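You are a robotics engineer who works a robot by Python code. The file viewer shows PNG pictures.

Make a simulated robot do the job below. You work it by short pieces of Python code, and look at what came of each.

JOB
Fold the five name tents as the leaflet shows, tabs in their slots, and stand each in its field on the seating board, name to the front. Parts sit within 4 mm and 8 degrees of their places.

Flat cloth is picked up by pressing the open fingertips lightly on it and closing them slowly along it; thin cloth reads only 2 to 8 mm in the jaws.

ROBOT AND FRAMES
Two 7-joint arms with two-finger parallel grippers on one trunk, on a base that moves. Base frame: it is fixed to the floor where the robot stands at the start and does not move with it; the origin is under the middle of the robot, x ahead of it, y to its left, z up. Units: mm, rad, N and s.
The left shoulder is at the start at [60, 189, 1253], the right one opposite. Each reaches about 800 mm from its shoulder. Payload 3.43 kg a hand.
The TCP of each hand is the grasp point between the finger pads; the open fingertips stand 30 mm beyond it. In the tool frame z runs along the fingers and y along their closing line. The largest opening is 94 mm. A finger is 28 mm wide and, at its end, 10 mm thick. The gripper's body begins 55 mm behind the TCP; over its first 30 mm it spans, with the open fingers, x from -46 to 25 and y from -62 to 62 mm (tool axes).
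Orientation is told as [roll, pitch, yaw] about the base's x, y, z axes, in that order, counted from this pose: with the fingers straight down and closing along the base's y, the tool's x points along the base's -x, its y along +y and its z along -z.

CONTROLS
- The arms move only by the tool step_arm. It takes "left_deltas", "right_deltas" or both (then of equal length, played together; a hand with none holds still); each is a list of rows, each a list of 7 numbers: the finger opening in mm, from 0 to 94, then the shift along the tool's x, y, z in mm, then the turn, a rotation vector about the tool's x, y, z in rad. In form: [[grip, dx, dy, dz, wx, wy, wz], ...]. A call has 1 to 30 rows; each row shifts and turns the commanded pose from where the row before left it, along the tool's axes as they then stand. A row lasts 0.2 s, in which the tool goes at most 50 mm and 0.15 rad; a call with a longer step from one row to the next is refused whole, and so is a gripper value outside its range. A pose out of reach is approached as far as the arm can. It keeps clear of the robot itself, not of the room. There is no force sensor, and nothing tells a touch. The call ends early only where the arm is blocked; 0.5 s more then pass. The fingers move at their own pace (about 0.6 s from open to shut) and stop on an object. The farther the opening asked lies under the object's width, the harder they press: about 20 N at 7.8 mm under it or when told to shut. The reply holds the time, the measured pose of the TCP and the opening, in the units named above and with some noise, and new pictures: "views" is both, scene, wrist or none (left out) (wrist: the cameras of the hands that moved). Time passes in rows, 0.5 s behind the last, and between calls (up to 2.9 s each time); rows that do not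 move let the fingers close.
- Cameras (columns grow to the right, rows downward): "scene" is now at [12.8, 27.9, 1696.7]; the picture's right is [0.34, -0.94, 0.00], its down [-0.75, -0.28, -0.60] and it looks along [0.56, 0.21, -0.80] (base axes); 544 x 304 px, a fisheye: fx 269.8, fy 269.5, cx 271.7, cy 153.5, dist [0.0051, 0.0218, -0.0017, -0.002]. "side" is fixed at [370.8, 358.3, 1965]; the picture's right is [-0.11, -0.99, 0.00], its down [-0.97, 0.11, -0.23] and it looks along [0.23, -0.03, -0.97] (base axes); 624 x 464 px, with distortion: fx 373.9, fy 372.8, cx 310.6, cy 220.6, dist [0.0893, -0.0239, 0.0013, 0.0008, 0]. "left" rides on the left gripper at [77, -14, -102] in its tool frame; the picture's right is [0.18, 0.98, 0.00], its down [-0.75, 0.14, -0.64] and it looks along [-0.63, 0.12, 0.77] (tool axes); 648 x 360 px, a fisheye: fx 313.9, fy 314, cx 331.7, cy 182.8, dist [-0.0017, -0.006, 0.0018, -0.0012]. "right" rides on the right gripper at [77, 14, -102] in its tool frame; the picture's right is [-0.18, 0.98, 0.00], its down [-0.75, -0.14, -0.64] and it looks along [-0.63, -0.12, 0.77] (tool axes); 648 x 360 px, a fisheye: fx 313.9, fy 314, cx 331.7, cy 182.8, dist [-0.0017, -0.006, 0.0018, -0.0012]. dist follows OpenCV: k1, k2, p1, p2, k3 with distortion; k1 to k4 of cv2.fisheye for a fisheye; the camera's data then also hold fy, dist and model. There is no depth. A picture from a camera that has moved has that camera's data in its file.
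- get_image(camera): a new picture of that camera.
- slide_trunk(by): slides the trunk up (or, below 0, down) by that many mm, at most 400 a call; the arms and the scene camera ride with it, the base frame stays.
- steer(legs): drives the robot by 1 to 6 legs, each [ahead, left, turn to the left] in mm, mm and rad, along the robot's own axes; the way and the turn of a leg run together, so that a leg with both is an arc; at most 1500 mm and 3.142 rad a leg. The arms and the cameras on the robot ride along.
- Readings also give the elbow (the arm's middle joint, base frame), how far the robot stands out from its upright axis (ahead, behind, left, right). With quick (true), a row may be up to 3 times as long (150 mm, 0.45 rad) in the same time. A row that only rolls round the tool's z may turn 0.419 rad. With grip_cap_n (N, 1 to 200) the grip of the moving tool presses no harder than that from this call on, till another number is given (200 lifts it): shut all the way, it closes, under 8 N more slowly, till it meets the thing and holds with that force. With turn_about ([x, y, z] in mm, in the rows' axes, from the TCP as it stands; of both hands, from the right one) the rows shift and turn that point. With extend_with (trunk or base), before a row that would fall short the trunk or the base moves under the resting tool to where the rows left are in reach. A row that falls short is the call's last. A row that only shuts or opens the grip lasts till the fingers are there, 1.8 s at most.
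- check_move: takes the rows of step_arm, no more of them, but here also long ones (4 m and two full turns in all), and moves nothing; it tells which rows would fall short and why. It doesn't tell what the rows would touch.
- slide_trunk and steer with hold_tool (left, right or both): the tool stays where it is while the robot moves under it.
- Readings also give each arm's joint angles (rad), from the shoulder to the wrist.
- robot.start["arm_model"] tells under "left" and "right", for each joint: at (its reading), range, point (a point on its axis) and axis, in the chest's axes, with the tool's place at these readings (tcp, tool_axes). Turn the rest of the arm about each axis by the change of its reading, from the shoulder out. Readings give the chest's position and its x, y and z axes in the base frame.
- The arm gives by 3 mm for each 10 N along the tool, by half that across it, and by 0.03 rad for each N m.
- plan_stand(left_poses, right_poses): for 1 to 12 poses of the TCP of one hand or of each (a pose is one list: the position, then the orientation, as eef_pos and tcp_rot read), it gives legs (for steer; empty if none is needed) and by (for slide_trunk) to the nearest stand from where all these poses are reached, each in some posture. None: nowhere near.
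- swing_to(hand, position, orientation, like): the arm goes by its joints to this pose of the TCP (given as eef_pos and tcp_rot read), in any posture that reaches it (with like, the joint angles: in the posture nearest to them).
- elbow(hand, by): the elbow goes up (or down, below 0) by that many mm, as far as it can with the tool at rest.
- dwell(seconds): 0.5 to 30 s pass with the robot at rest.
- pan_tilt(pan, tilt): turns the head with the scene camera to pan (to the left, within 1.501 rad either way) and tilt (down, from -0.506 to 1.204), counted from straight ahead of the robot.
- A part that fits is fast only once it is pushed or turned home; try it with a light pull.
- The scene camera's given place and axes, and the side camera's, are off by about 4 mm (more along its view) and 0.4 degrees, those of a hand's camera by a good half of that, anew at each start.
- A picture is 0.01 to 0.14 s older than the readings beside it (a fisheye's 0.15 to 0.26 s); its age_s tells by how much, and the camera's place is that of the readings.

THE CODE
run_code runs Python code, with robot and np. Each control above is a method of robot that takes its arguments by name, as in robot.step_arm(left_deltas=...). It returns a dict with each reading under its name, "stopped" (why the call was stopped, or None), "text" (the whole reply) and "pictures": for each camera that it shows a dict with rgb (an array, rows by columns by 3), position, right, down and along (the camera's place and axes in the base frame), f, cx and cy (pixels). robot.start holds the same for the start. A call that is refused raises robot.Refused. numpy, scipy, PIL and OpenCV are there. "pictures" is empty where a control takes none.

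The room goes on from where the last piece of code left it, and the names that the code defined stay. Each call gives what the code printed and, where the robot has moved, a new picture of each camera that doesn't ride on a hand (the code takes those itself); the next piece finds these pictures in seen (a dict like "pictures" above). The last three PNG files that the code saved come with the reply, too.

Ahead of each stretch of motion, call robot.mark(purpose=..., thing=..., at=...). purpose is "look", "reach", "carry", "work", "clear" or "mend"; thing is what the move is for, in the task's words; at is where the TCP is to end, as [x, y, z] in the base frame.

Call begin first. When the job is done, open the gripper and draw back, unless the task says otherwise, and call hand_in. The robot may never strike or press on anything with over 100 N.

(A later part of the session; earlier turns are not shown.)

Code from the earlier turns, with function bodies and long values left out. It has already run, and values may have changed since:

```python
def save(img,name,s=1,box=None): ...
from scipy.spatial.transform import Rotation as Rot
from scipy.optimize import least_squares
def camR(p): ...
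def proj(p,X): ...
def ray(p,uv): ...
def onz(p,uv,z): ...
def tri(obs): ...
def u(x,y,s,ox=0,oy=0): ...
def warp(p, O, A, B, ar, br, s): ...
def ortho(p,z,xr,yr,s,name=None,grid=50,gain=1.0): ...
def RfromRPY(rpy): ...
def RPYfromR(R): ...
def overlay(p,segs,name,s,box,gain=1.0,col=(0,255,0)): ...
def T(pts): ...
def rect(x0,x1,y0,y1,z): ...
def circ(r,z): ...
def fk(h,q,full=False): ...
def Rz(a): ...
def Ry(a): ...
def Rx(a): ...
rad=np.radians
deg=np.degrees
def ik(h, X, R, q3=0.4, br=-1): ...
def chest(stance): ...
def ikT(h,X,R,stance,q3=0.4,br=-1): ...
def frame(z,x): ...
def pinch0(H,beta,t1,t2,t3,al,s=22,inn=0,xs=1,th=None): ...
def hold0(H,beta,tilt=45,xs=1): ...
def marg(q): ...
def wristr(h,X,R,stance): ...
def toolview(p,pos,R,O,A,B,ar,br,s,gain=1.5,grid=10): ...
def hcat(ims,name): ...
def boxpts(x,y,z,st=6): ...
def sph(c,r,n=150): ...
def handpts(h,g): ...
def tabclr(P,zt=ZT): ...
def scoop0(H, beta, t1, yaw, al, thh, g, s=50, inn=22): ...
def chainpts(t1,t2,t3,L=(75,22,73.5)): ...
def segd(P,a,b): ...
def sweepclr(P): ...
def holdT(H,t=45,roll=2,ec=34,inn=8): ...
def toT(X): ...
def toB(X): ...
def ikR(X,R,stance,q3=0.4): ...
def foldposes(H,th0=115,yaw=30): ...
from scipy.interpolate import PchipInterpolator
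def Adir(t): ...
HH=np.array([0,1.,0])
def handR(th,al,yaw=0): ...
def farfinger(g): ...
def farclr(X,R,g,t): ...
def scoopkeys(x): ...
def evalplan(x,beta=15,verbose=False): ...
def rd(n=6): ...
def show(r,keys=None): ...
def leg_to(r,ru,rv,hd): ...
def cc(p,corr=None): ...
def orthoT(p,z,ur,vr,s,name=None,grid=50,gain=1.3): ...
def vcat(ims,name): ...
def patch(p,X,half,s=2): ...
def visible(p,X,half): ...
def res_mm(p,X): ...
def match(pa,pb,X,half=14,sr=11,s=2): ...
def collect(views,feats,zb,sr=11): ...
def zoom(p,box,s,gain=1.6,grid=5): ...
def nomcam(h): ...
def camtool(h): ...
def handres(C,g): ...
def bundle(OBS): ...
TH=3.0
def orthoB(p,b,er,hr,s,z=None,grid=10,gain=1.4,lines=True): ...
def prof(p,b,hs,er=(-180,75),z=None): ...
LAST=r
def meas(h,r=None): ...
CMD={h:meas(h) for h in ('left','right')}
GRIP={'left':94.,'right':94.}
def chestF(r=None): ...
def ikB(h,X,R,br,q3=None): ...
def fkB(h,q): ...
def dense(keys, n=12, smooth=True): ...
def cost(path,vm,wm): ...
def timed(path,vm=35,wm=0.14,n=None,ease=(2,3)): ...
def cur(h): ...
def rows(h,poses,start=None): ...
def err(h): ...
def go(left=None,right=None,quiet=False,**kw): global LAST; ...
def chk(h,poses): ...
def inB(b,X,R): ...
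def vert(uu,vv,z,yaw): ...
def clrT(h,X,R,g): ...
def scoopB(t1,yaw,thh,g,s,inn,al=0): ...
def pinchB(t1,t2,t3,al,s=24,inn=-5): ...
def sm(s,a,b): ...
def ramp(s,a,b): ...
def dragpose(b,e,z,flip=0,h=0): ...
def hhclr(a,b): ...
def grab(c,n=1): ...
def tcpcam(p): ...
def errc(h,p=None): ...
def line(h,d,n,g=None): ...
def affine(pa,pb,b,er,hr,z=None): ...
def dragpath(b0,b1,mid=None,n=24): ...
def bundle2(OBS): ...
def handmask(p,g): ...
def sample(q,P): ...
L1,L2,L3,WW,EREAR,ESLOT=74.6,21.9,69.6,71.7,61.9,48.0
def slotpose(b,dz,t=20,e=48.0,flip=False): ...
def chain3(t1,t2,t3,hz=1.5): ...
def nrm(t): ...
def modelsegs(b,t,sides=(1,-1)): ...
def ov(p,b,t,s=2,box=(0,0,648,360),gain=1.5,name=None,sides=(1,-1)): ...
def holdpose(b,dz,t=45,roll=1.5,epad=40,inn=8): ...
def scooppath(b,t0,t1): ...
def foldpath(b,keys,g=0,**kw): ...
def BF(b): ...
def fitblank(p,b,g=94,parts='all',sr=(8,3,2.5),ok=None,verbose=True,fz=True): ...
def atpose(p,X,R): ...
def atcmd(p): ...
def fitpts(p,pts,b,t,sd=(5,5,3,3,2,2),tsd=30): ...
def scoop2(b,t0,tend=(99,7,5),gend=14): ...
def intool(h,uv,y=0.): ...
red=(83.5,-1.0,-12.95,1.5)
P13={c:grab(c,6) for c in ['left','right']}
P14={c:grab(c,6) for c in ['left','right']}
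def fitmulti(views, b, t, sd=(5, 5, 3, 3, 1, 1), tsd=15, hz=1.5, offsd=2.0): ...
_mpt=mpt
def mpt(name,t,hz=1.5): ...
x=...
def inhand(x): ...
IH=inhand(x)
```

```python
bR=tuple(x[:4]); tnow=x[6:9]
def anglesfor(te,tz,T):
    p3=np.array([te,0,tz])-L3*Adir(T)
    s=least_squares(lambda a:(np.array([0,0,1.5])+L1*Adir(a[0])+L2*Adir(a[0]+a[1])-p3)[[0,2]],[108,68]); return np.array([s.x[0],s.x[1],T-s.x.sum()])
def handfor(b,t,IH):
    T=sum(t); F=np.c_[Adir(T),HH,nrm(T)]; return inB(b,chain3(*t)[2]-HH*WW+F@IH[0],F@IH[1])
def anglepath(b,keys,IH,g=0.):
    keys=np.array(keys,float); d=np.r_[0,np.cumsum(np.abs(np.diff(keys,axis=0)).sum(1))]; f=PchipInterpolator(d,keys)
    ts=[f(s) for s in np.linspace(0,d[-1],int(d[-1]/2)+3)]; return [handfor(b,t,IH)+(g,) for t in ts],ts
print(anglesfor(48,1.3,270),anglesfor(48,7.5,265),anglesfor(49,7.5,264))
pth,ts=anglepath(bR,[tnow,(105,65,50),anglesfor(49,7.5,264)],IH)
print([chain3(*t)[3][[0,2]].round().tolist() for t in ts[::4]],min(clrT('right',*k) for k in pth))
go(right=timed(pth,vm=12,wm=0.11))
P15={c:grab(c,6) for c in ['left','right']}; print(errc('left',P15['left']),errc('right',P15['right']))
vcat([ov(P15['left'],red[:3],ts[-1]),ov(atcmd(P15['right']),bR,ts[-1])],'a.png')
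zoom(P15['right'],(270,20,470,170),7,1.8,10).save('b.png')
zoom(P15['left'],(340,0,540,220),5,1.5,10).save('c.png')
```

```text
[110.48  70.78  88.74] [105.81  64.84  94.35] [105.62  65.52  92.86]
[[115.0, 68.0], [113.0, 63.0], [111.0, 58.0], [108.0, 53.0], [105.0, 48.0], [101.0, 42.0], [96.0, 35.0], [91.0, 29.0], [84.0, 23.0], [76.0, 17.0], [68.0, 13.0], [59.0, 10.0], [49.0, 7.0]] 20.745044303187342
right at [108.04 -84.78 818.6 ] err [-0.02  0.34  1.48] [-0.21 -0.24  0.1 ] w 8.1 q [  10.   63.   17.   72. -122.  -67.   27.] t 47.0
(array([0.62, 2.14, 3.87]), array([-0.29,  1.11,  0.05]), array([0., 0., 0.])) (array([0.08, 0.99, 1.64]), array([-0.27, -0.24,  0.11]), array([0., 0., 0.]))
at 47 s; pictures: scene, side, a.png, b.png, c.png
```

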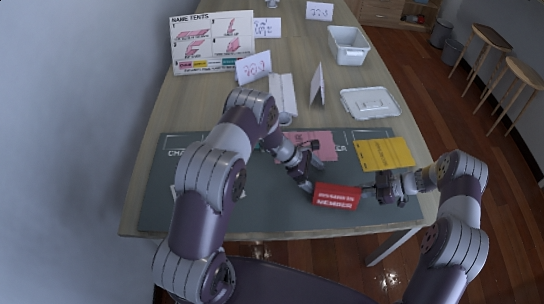

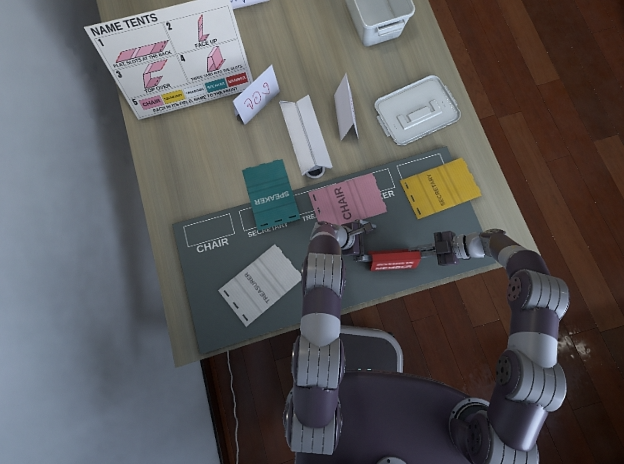

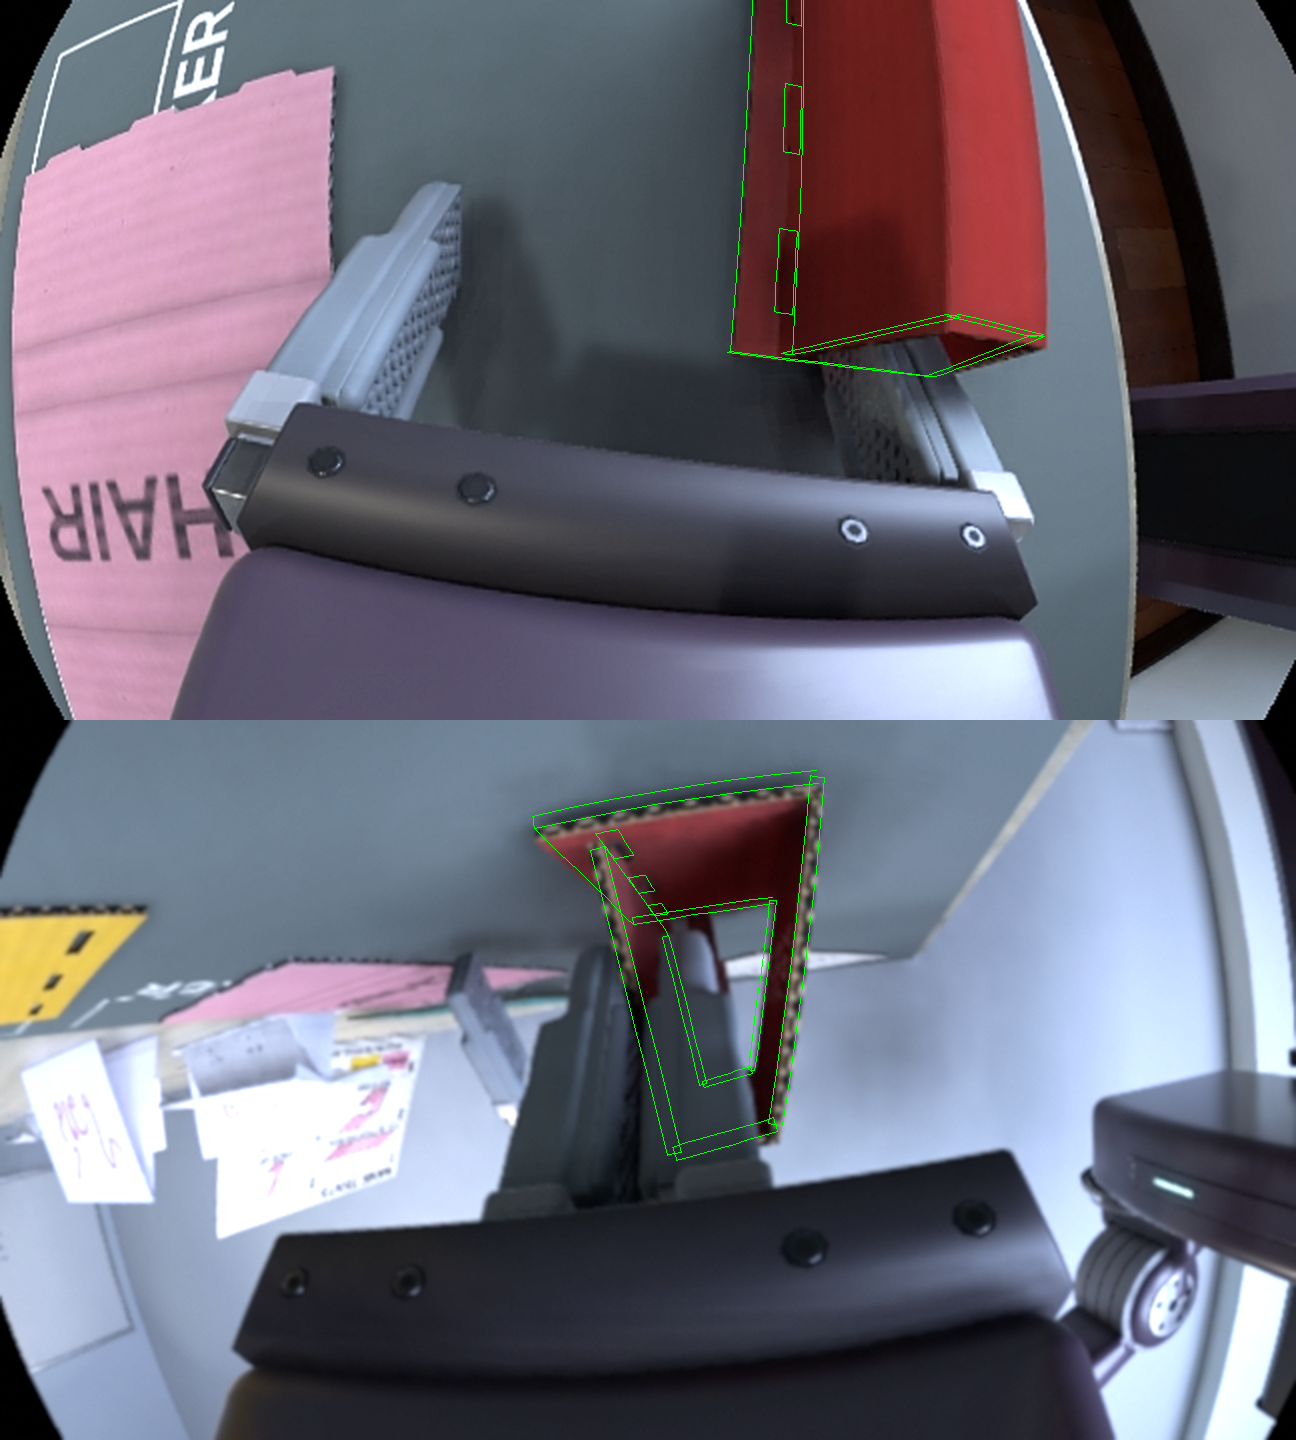

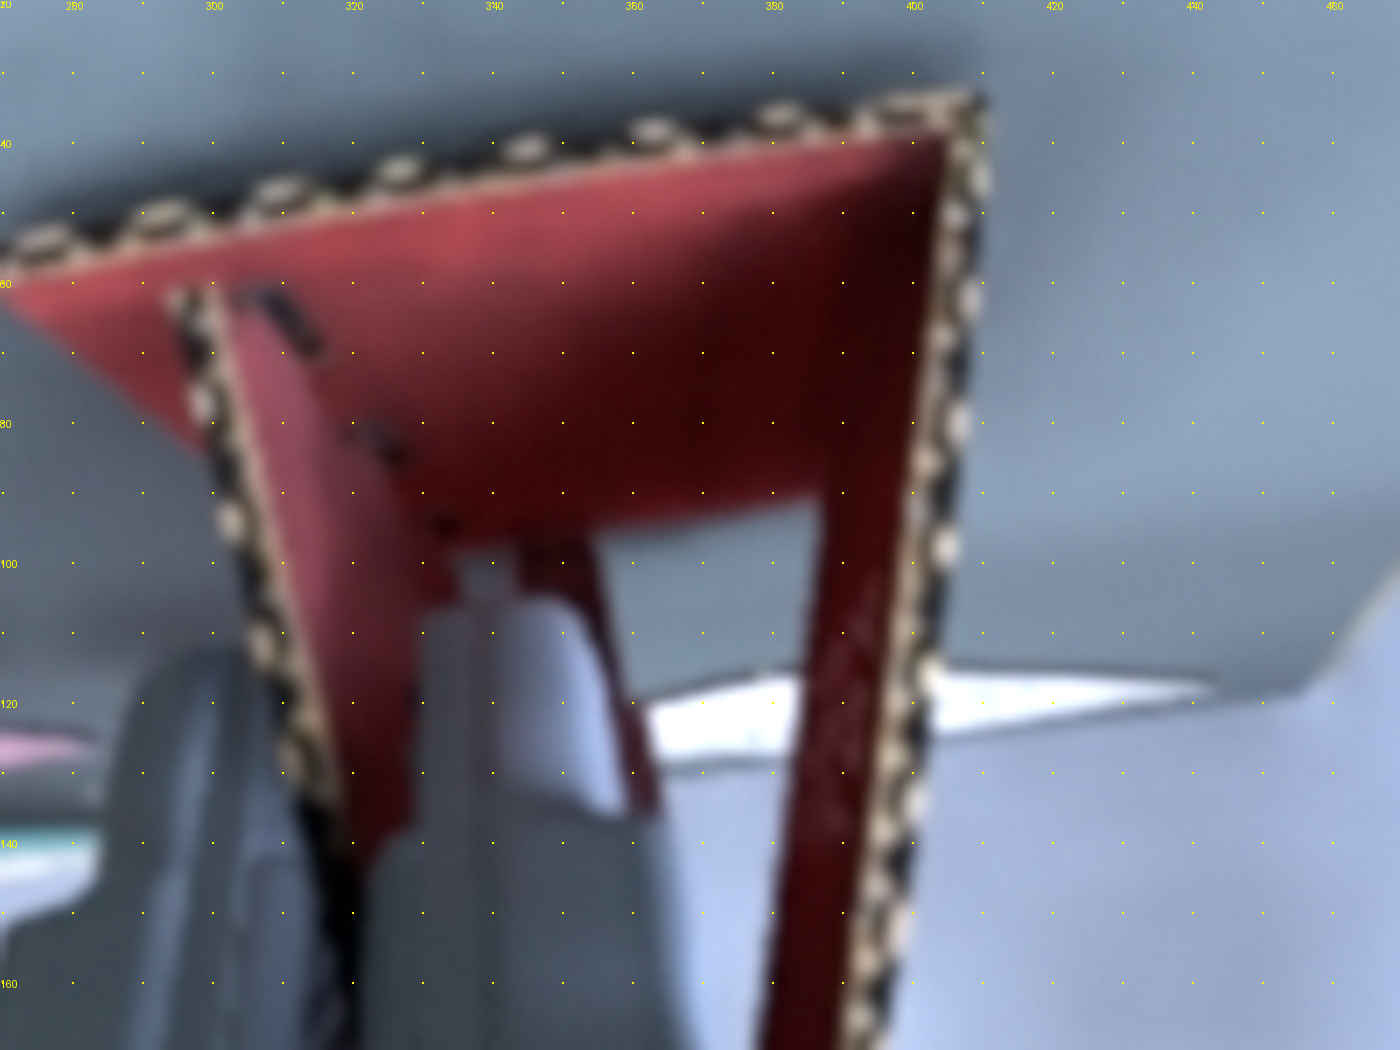

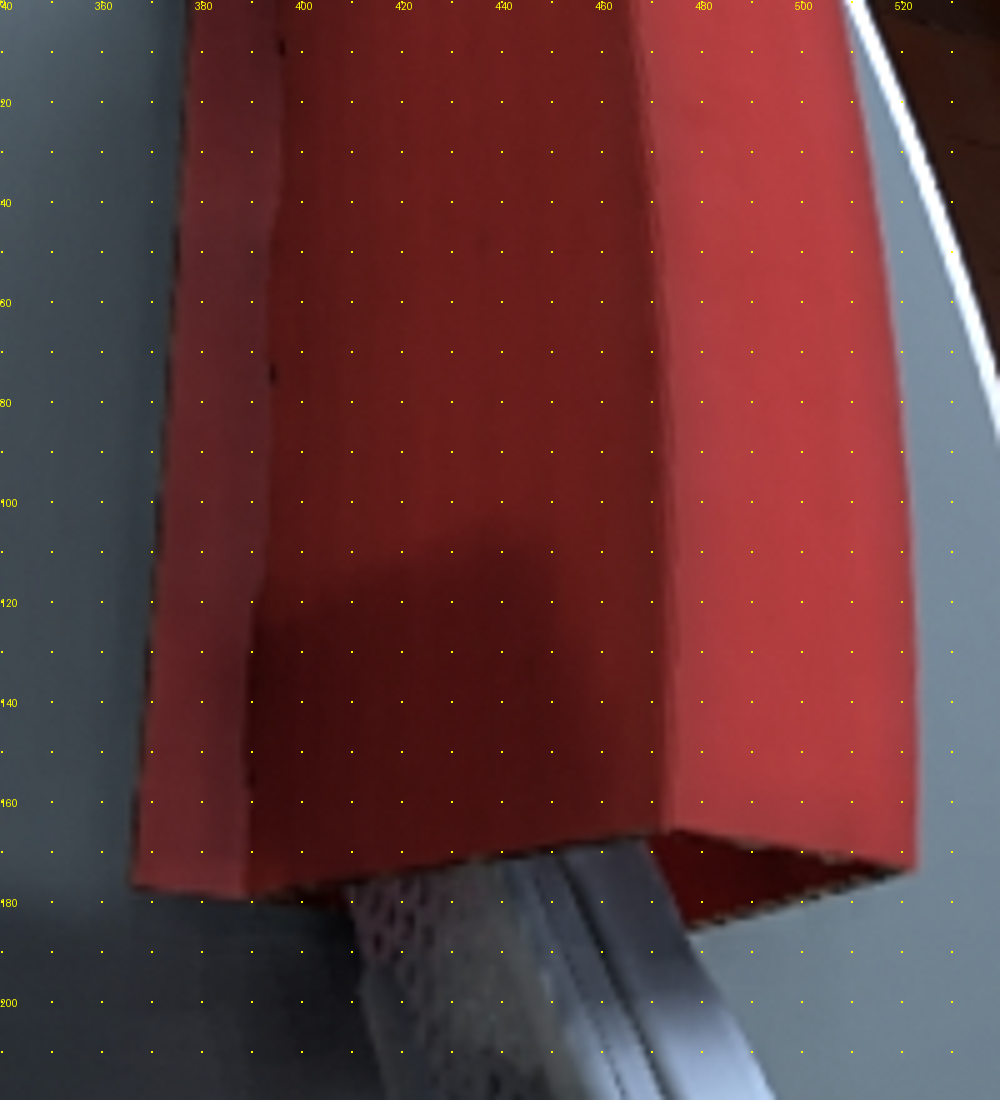

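```python
_mpt2=mpt
def mpt(name,t,hz=1.5):
    k,h=name
    if k=='slotF': return np.array([ESLOT-2.6,h,TH])
    if k=='slotR': return np.array([ESLOT+2.6,h,TH])
    if k=='h1o': return HH*h*WW+np.array([0,0,hz])-(nrm(0)+nrm(t[0]))/(1+nrm(0)@nrm(t[0]))*hz
    return _mpt2(name,t,hz)
VW=[(atcmd(P15['right']),{('rear',-1):(270,60),('h1',-1):(404.5,38.8),('h1',1):(387,90.5),('sh',-1):(301,60.5),('sho',-1):(293.5,61.5),('slotF',-59.6):(309.5,60.3),('slotF',-35.8):(316.5,70.5),('slotF',11.9):(328,86),('h2o',-1):(388.5,212)}),
  (P15['left'],{('rear',1):(365.7,176.3),('sho',1):(388.5,179.5),('h3o',1):(474,165.3),('h2o',1):(523,173.3)})]
for hz in (0,3,1.5):
    x=fitmulti(VW,bR,ts[-1],hz=hz); print(hz,'tab',(chain3(*x[6:9],hz)[3]+nrm(x[6:9].sum())*(1.5-hz))[[0,2]],x[6:9].sum())
inhand(x)
vcat([ov(atcmd(P15['right']),x[:4],x[6:9],5,(250,20,450,230),1.8)],'a.png')
```

```text
b [ 80.26  -5.91 -12.71   1.68] roll,pitch [-1.8   0.94] t [105.06  74.48  82.73] off [ 2.57  6.06  4.43  0.46 -0.38 -0.01]
[-5.4  0.4  0.   0.6 -2.1  1.3 -0.7 -0.9  0.2  0.8 -0.  -0.7  1.8  0.5  1.4 -0.1  0.5 -1.5  1.3  3.   2.2  0.9 -0.8 -0.  -0.   0.4  0.9 -1.4 -0.1  0.1 -0.3
  0.1]
0 tab [49.17  3.05] 262.25678110992345
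b [ 84.19   3.6  -12.66  -1.49] roll,pitch [-1.15  0.25] t [105.9   79.7   80.05] off [-0.97 -4.84 -2.38 -0.11 -1.04  0.04]
[ -1.7   0.6   1.   -0.8   0.1   0.3  -0.4  -0.    1.1   1.   -0.8  -0.6   0.6   0.3  -0.1  -0.3   0.   -0.5  -0.5  -2.4  -1.2  -0.2  -2.1   0.1   0.5   1.2
  -0.2  -0.7 -12.1  -0.4   5.3   0.4]
3 tab [49.    3.32] 265.65776026017124
b [ 82.15  -1.31 -12.63   0.07] roll,pitch [-1.48  0.53] t [105.56  76.67  81.86] off [ 0.78  0.49 -0.93  0.18 -1.45  0.04]
[-3.7  0.5  0.5 -0.3 -0.9  0.7 -0.6 -0.2  0.7  1.2 -0.5 -0.7  1.2  0.4  0.7 -0.2  0.2 -1.2  0.4  0.2 -0.5  0.4 -2.9  0.1  0.3  0.6  0.3 -1.4 -4.7 -0.1  1.4
  0.3]
1.5 tab [49.06  3.28] 264.094507228053
s,inn,n [15.75 -4.41 -0.11] tilt [ 0.66  5.24 -0.8 ]
at 47 s; pictures: a.png
```

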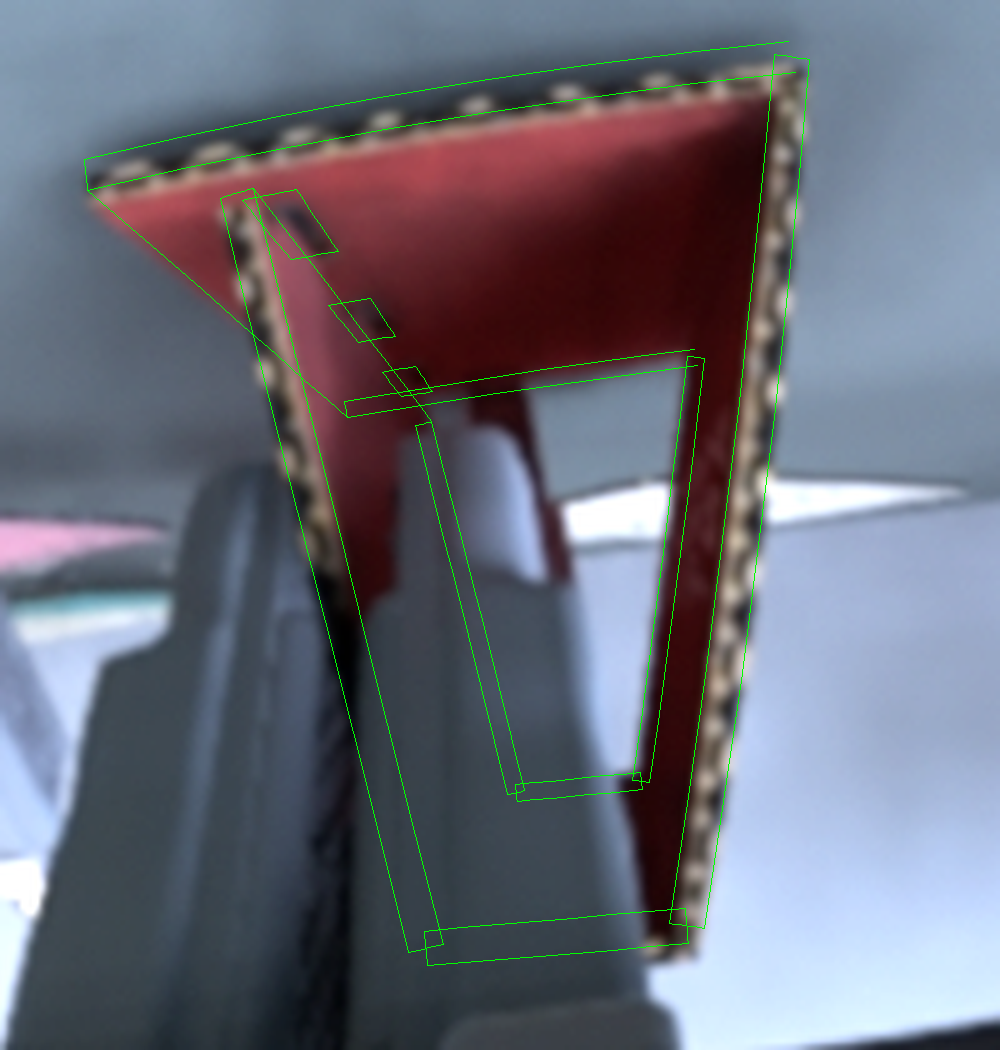

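```python
def nudge(b,de,dz,dth,piv=(48,0,3),n=4,h='right'):
    O,Rb=BF(b); X,R=CMD[h]; P=O+Rb@np.array(piv,float); out=[]
    for f in np.linspace(0,1,n+1)[1:]:
        Q=Rb@Ry(rad(dth*f))@Rb.T; out.append((P+Q@(X-P)+Rb@np.array([de,0,dz])*f,Q@R,GRIP[h]))
    return out
print(Adir(264),Ry(rad(6))@Adir(264))
go(right=nudge(bR,-1.0,-5,3))
P16={c:grab(c,6) for c in ['left','right']}; print(errc('left',P16['left']),errc('right',P16['right']))
hcat([zoom(P15['right'],(260,20,430,230),4.5,1.8,10),zoom(P16['right'],(260,20,430,230),4.5,1.8,10)],'b.png')
hcat([zoom(P15['left'],(355,0,535,200),4,1.7,10),zoom(P16['left'],(355,0,535,200),4,1.7,10)],'c.png')
```

```text
[ 0.1   0.   -0.99] [-0.  0. -1.]
right at [110.88 -85.91 813.8 ] err [ 0.99 -0.34  1.55] [-0.11 -0.45  0.14] w 8.5 q [  10.   65.   16.   70. -123.  -69.   31.] t 48.0
(array([-0.03,  0.61,  4.2 ]), array([-0.23,  0.95,  0.13]), array([0., 0., 0.])) (array([-0.16, -0.58,  2.4 ]), array([-0.19, -0.42, -0.08]), array([0., 0., 0.]))
at 48 s; pictures: scene, side, b.png, c.png
```

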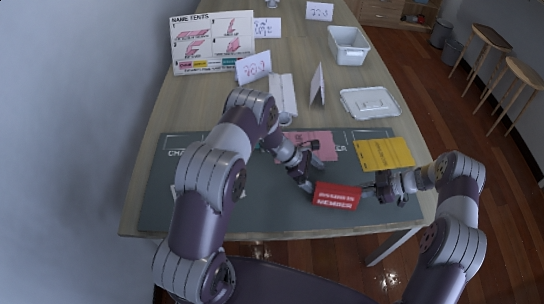

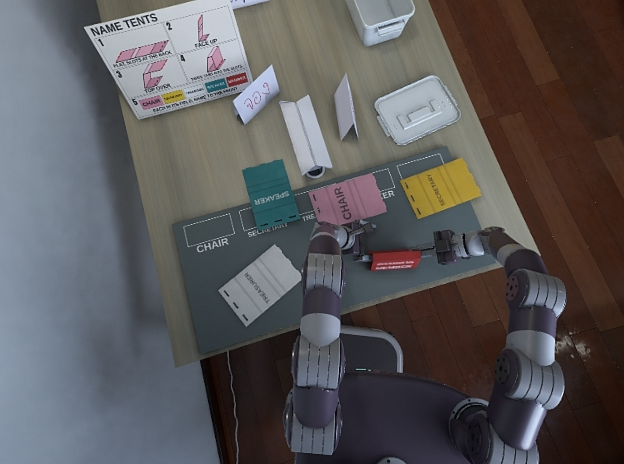

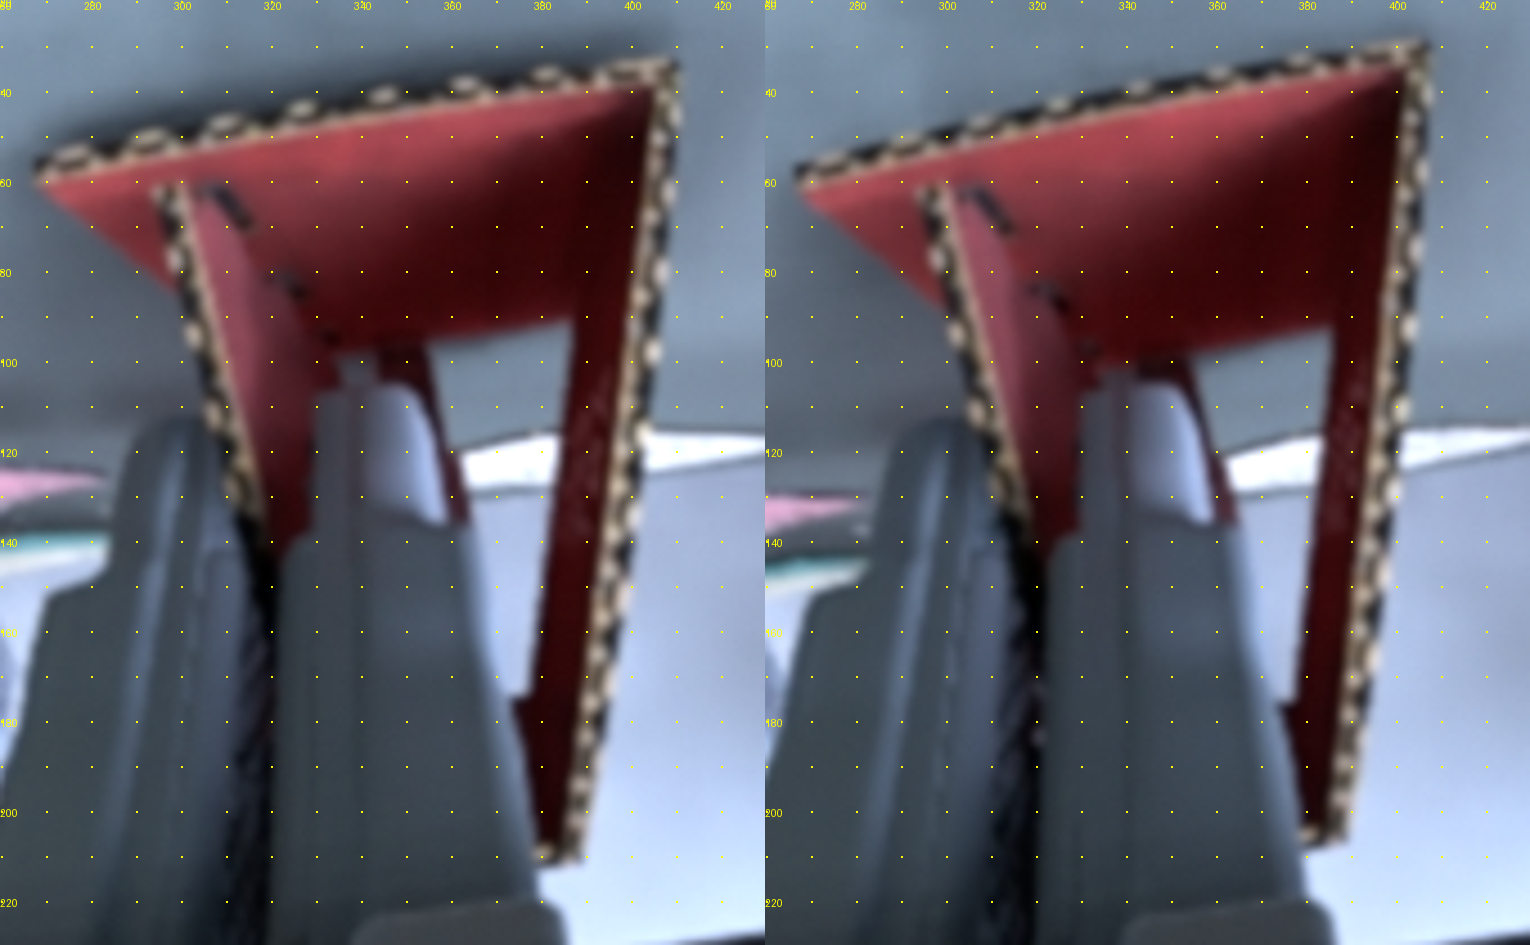

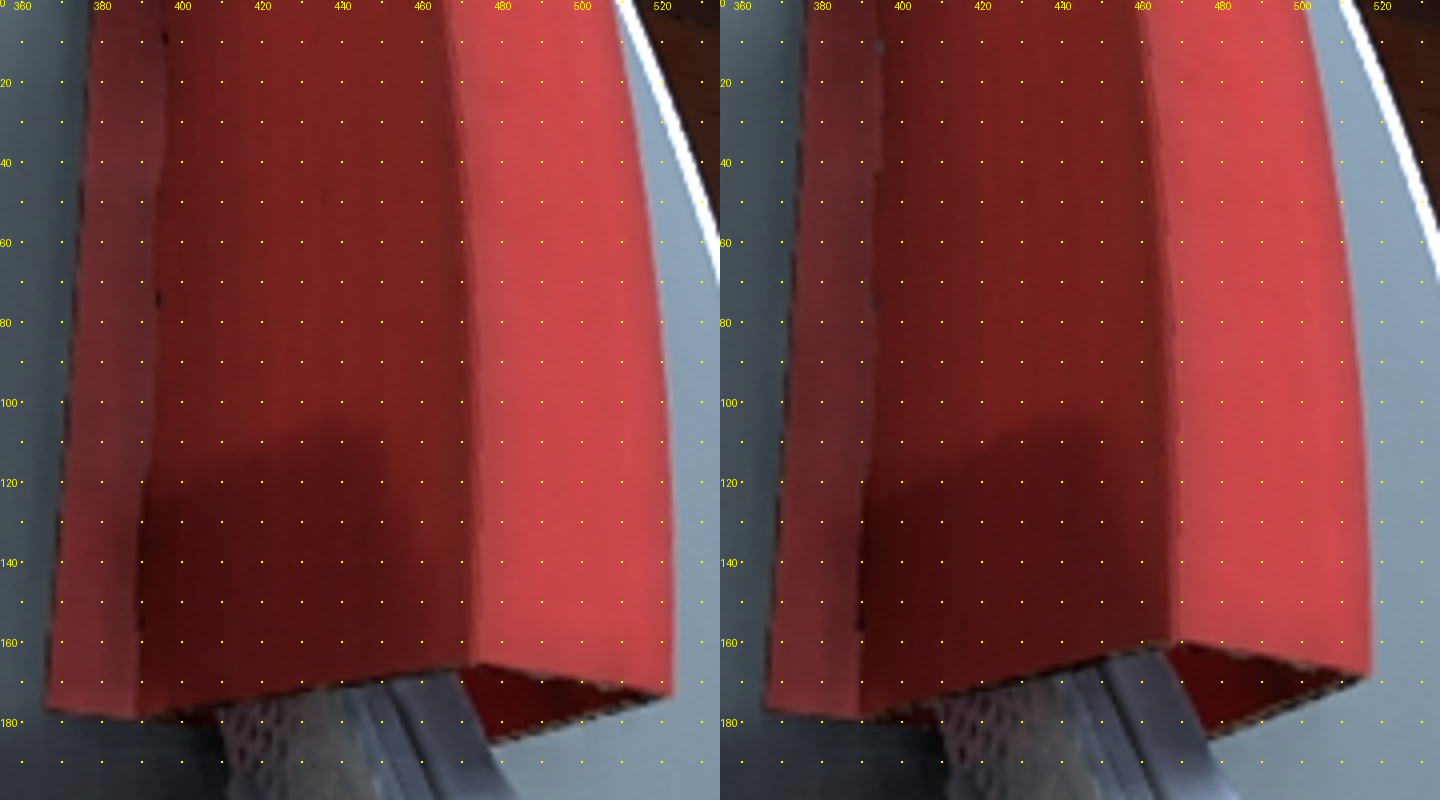

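```python
VW=[(atcmd(P16['right']),{('rear',-1):(267.3,62),('h1',-1):(401.7,34.8),('h1',1):(386,92),('sh',-1):(299.8,60.5),('sho',-1):(292.7,61.7),('slotF',-59.6):(308.3,60.3),('slotF',-35.8):(315.3,71.5),('slotF',11.9):(327.5,87.5),('h2o',-1):(389,207.5)}),
  (P16['left'],{('rear',1):(365.3,176.3),('sho',1):(389,179.7),('h3o',1):(469,160),('h2o',1):(517.5,168.3)})]
x=fitmulti(VW,bR,ts[-1],sd=(5,5,3,3,.5,.5)); print('tab',chain3(*x[6:9])[3][[0,2]],x[6:9].sum()); inhand(x)
hcat([zoom(P16['right'],(280,45,340,105),13,2.2,5),zoom(P16['left'],(360,100,420,190),9,2.8,5)],'b.png')
ov(atcmd(P16['right']),x[:4],x[6:9],6,(250,20,450,230),1.8,name='a.png')
```

```text
b [ 81.94  -1.32 -12.59  -3.23] roll,pitch [-0.22  0.82] t [107.36  72.56  86.33] off [ 0.84 -1.16 -0.31  0.38 -2.33  0.1 ]
[-1.9 -0.   0.4 -1.2 -0.4 -0.1 -0.1 -0.1  0.5  1.1 -1.  -0.1  1.2  0.7  0.4  1.   0.2 -0.7  0.4 -0.6 -0.2  0.8 -4.7  0.2  0.8  0.7 -0.1 -1.7 -3.9 -0.3  1.3
  0.8]
tab [48.72  3.29] 266.2410562428436
s,inn,n [17.52 -4.43 -0.34] tilt [ 0.67  6.1  -0.87]
at 48 s; pictures: b.png, a.png
```

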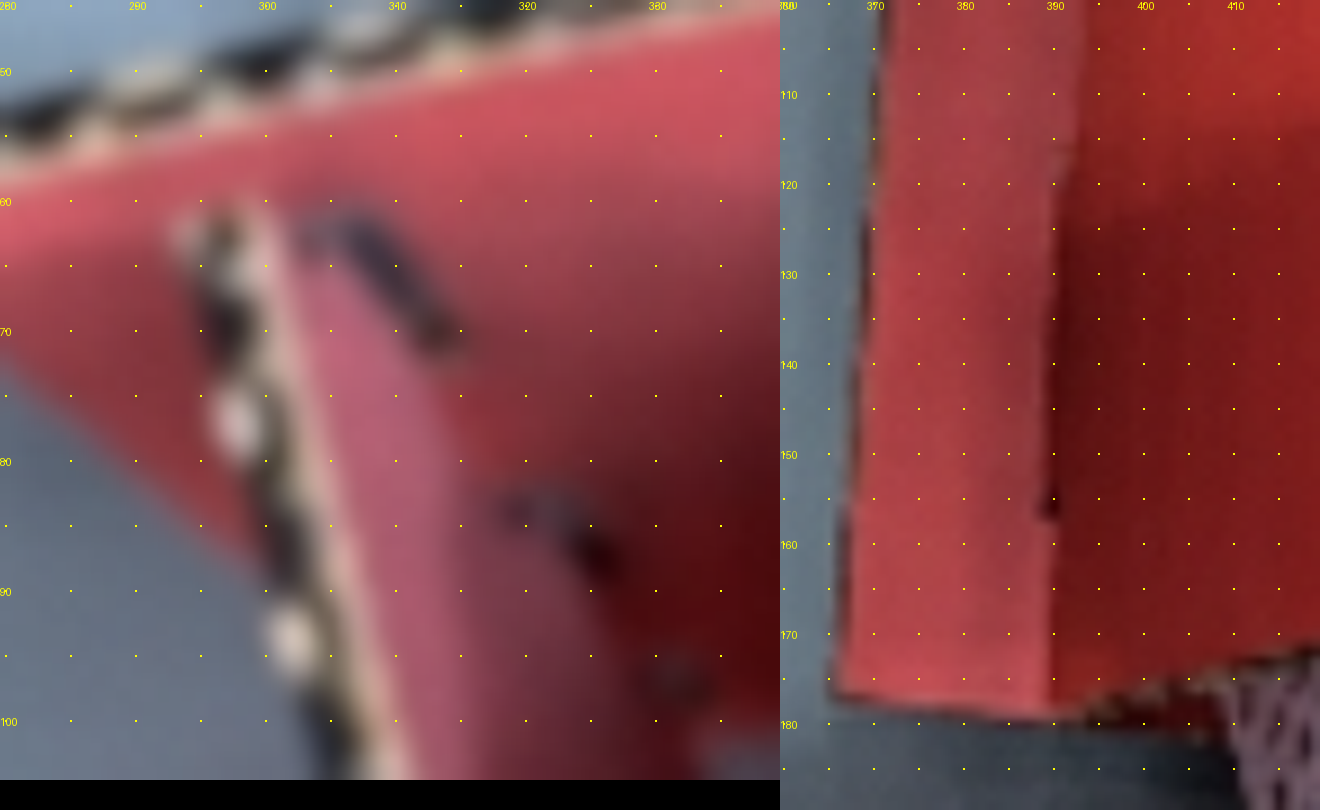

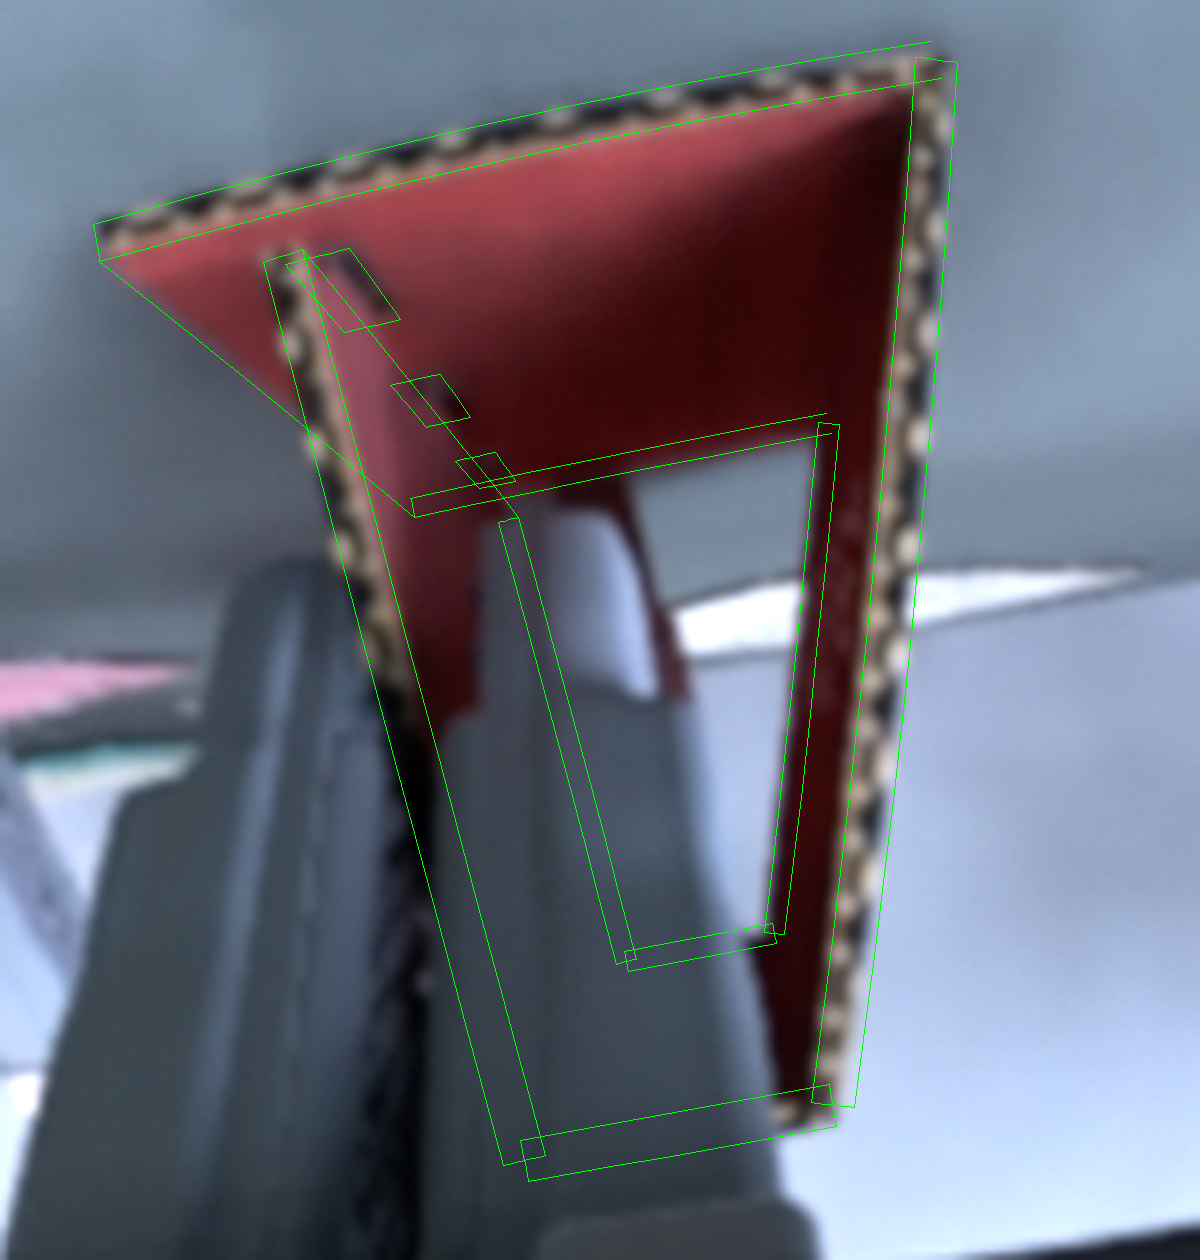

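```python
go(right=nudge(bR,-1.3,0,1,n=1)+[],quiet=True) if False else None
p1=nudge(bR,-1.3,0.3,1,n=1); sv=CMD['right']; CMD['right']=p1[-1][:2]; p2=nudge(bR,0,-4,1.5,n=3); CMD['right']=sv
go(right=p1+p2)
P17={c:grab(c,6) for c in ['left','right']}; print(errc('left',P17['left']),errc('right',P17['right']))
hcat([zoom(P16['right'],(260,20,430,230),4.5,1.8,10),zoom(P17['right'],(260,20,430,230),4.5,1.8,10)],'b.png')
hcat([zoom(P16['left'],(355,0,535,200),4,1.7,10),zoom(P17['left'],(355,0,535,200),4,1.7,10)],'c.png')
```

```text
right at [111.49 -87.03 809.6 ] err [ 0.72 -1.26  0.98] [-0.17 -0.35 -0.19] w 6.4 q [   9.   67.   15.   68. -125.  -70.   35.] t 49.4
(array([0.08, 0.69, 4.13]), array([-0.22,  1.04,  0.11]), array([0., 0., 0.])) (array([1.17, 0.19, 2.94]), array([-0.17, -0.25, -0.18]), array([0., 0., 0.]))
at 49 s; pictures: scene, side, b.png, c.png
```

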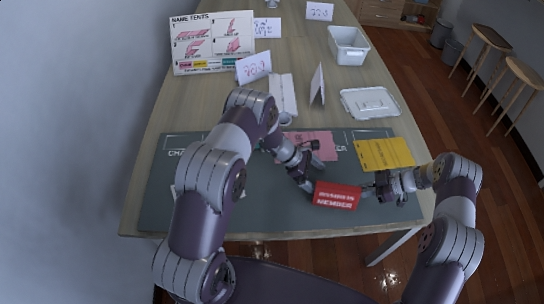

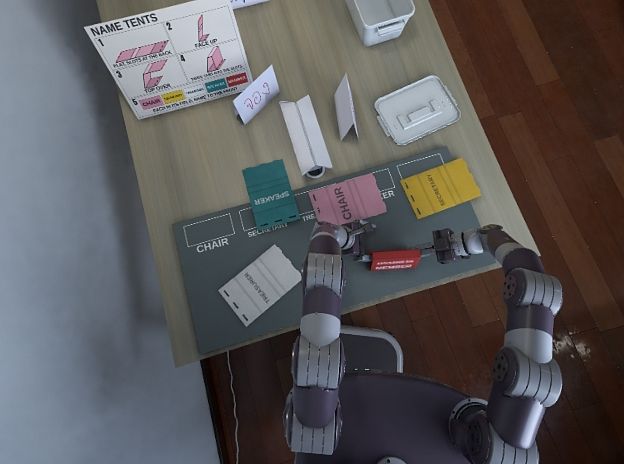

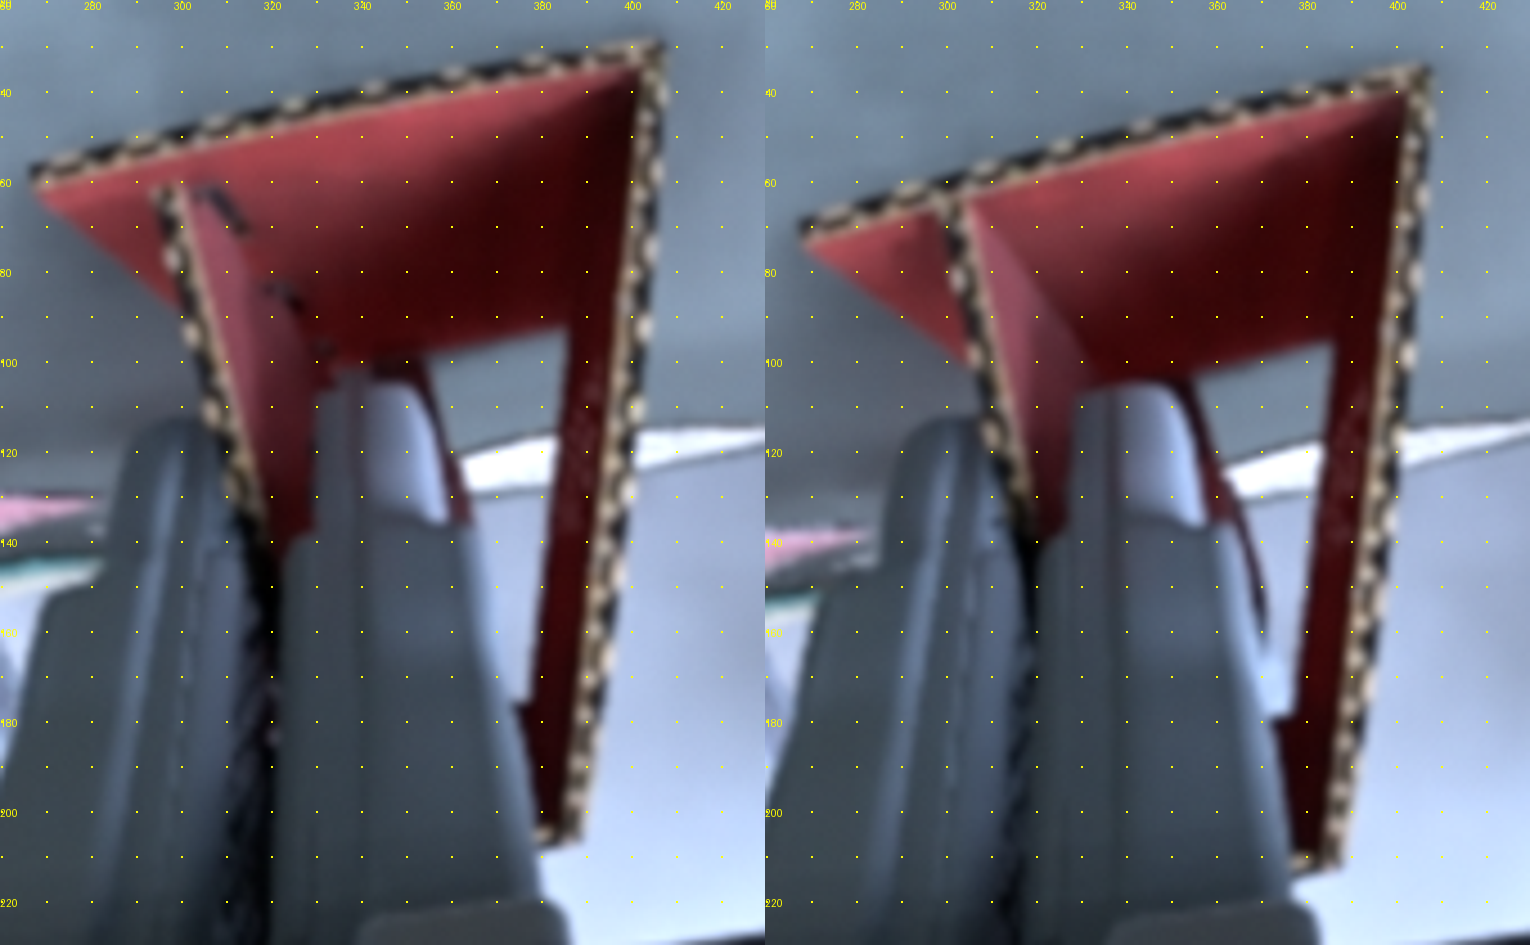

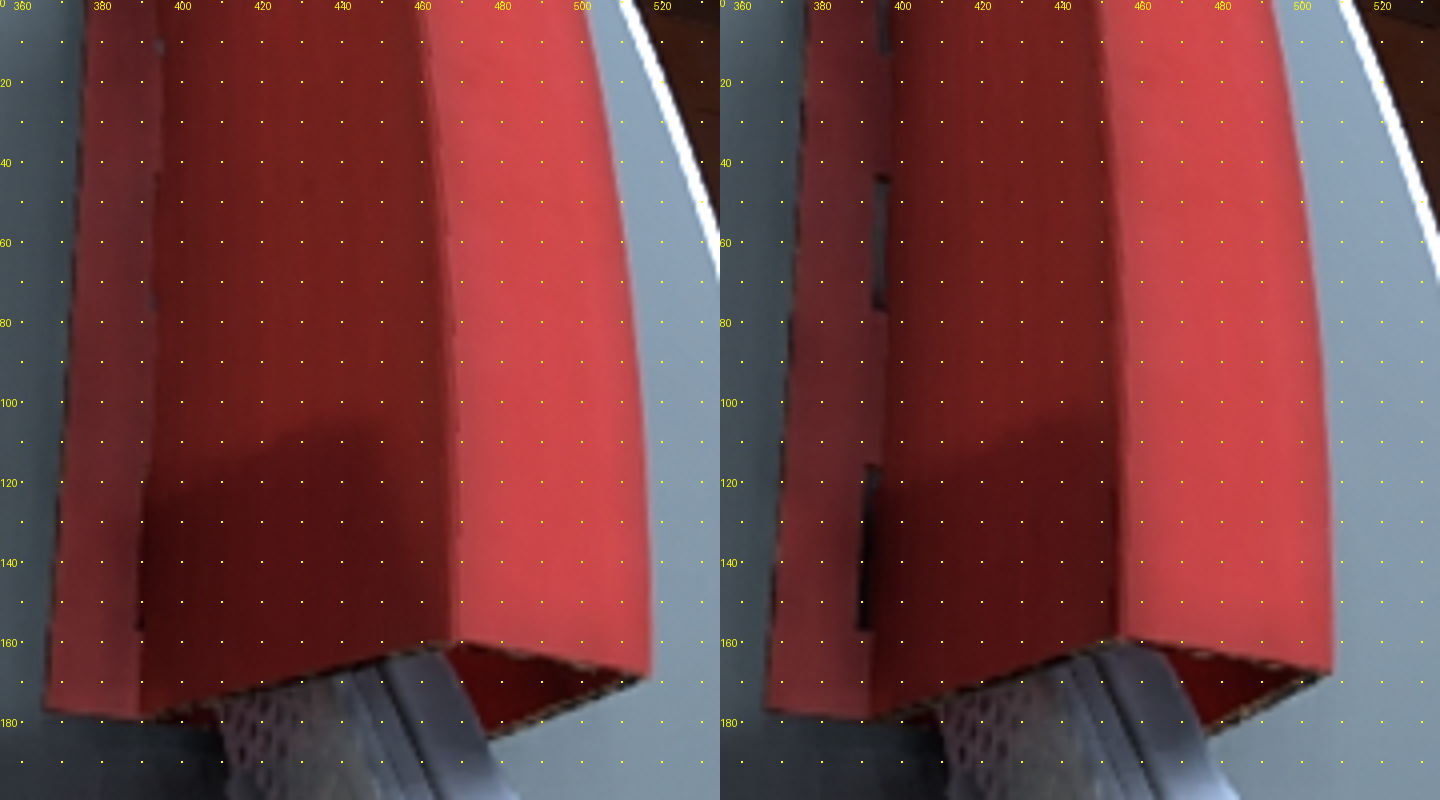

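```python
VW=[(atcmd(P17['right']),{('rear',-1):(268,73.5),('h1',-1):(401.7,40),('h1',1):(386,95),('sh',-1):(304.3,63.5),('sho',-1):(297,65.5),('h2o',-1):(387.5,213)}),
  (P17['left'],{('rear',1):(365.3,176.3),('sho',1):(391.7,179.7),('h3o',1):(455,158.7),('h2o',1):(508,167.3)})]
x=fitmulti(VW,bR,ts[-1],sd=(5,5,3,3,.5,.5)); print('tab',chain3(*x[6:9])[3][[0,2]],x[6:9].sum()); inhand(x)
go(right=nudge(bR,0,-2,0,n=2)); print(errc('right'))
go(right=nudge(bR,0,6,0,n=3))
P18={c:grab(c,6) for c in ['left','right']}; print(errc('left',P18['left']),errc('right',P18['right']))
hcat([zoom(P17['right'],(260,20,430,230),4.5,1.8,10),zoom(P18['right'],(260,20,430,230),4.5,1.8,10)],'b.png')
hcat([zoom(P17['left'],(355,0,535,200),4,1.7,10),zoom(P18['left'],(355,0,535,200),4,1.7,10)],'c.png')
```

```text
b [ 81.2   -1.16 -12.53  -2.24] roll,pitch [0.   0.36] t [110.64  72.55  88.26] off [ 1.16 -0.98 -0.56  0.19 -1.43 -0.12]
[-1.5  0.4  0.3 -1.  -0.2  0.3 -0.1  0.5  0.7  0.2  0.2 -0.5  0.6 -0.5 -0.3  0.4 -2.9 -0.2  1.7  0.4 -0.3 -0.6 -4.   0.   1.3  0.1]
tab [46.4   0.52] 271.4484454444345
s,inn,n [19.46 -4.48  0.45] tilt [ 0.66  3.39 -0.98]
right at [111.49 -87.03 809.4 ] err [ 0.72 -1.26  2.78] [-0.17 -0.35 -0.19] w 6.4 q [  10.   67.   15.   68. -125.  -70.   35.] t 50.0
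(array([1.27, 0.17, 4.59]), array([-0.14, -0.23, -0.18]), array([0., 0., 0.]))
right at [110.78 -84.26 812.7 ] err [0.01 1.51 0.08] [-0.49 -0.2  -0.09] w 6.4 q [   9.   66.   15.   69. -125.  -70.   35.] t 51.6
(array([0.72, 2.29, 4.56]), array([-0.2 ,  1.16,  0.12]), array([0., 0., 0.])) (array([0.74, 1.96, 1.  ]), array([-0.41, -0.07, -0.06]), array([0., 0., 0.]))
at 52 s; pictures: scene, side, b.png, c.png
```

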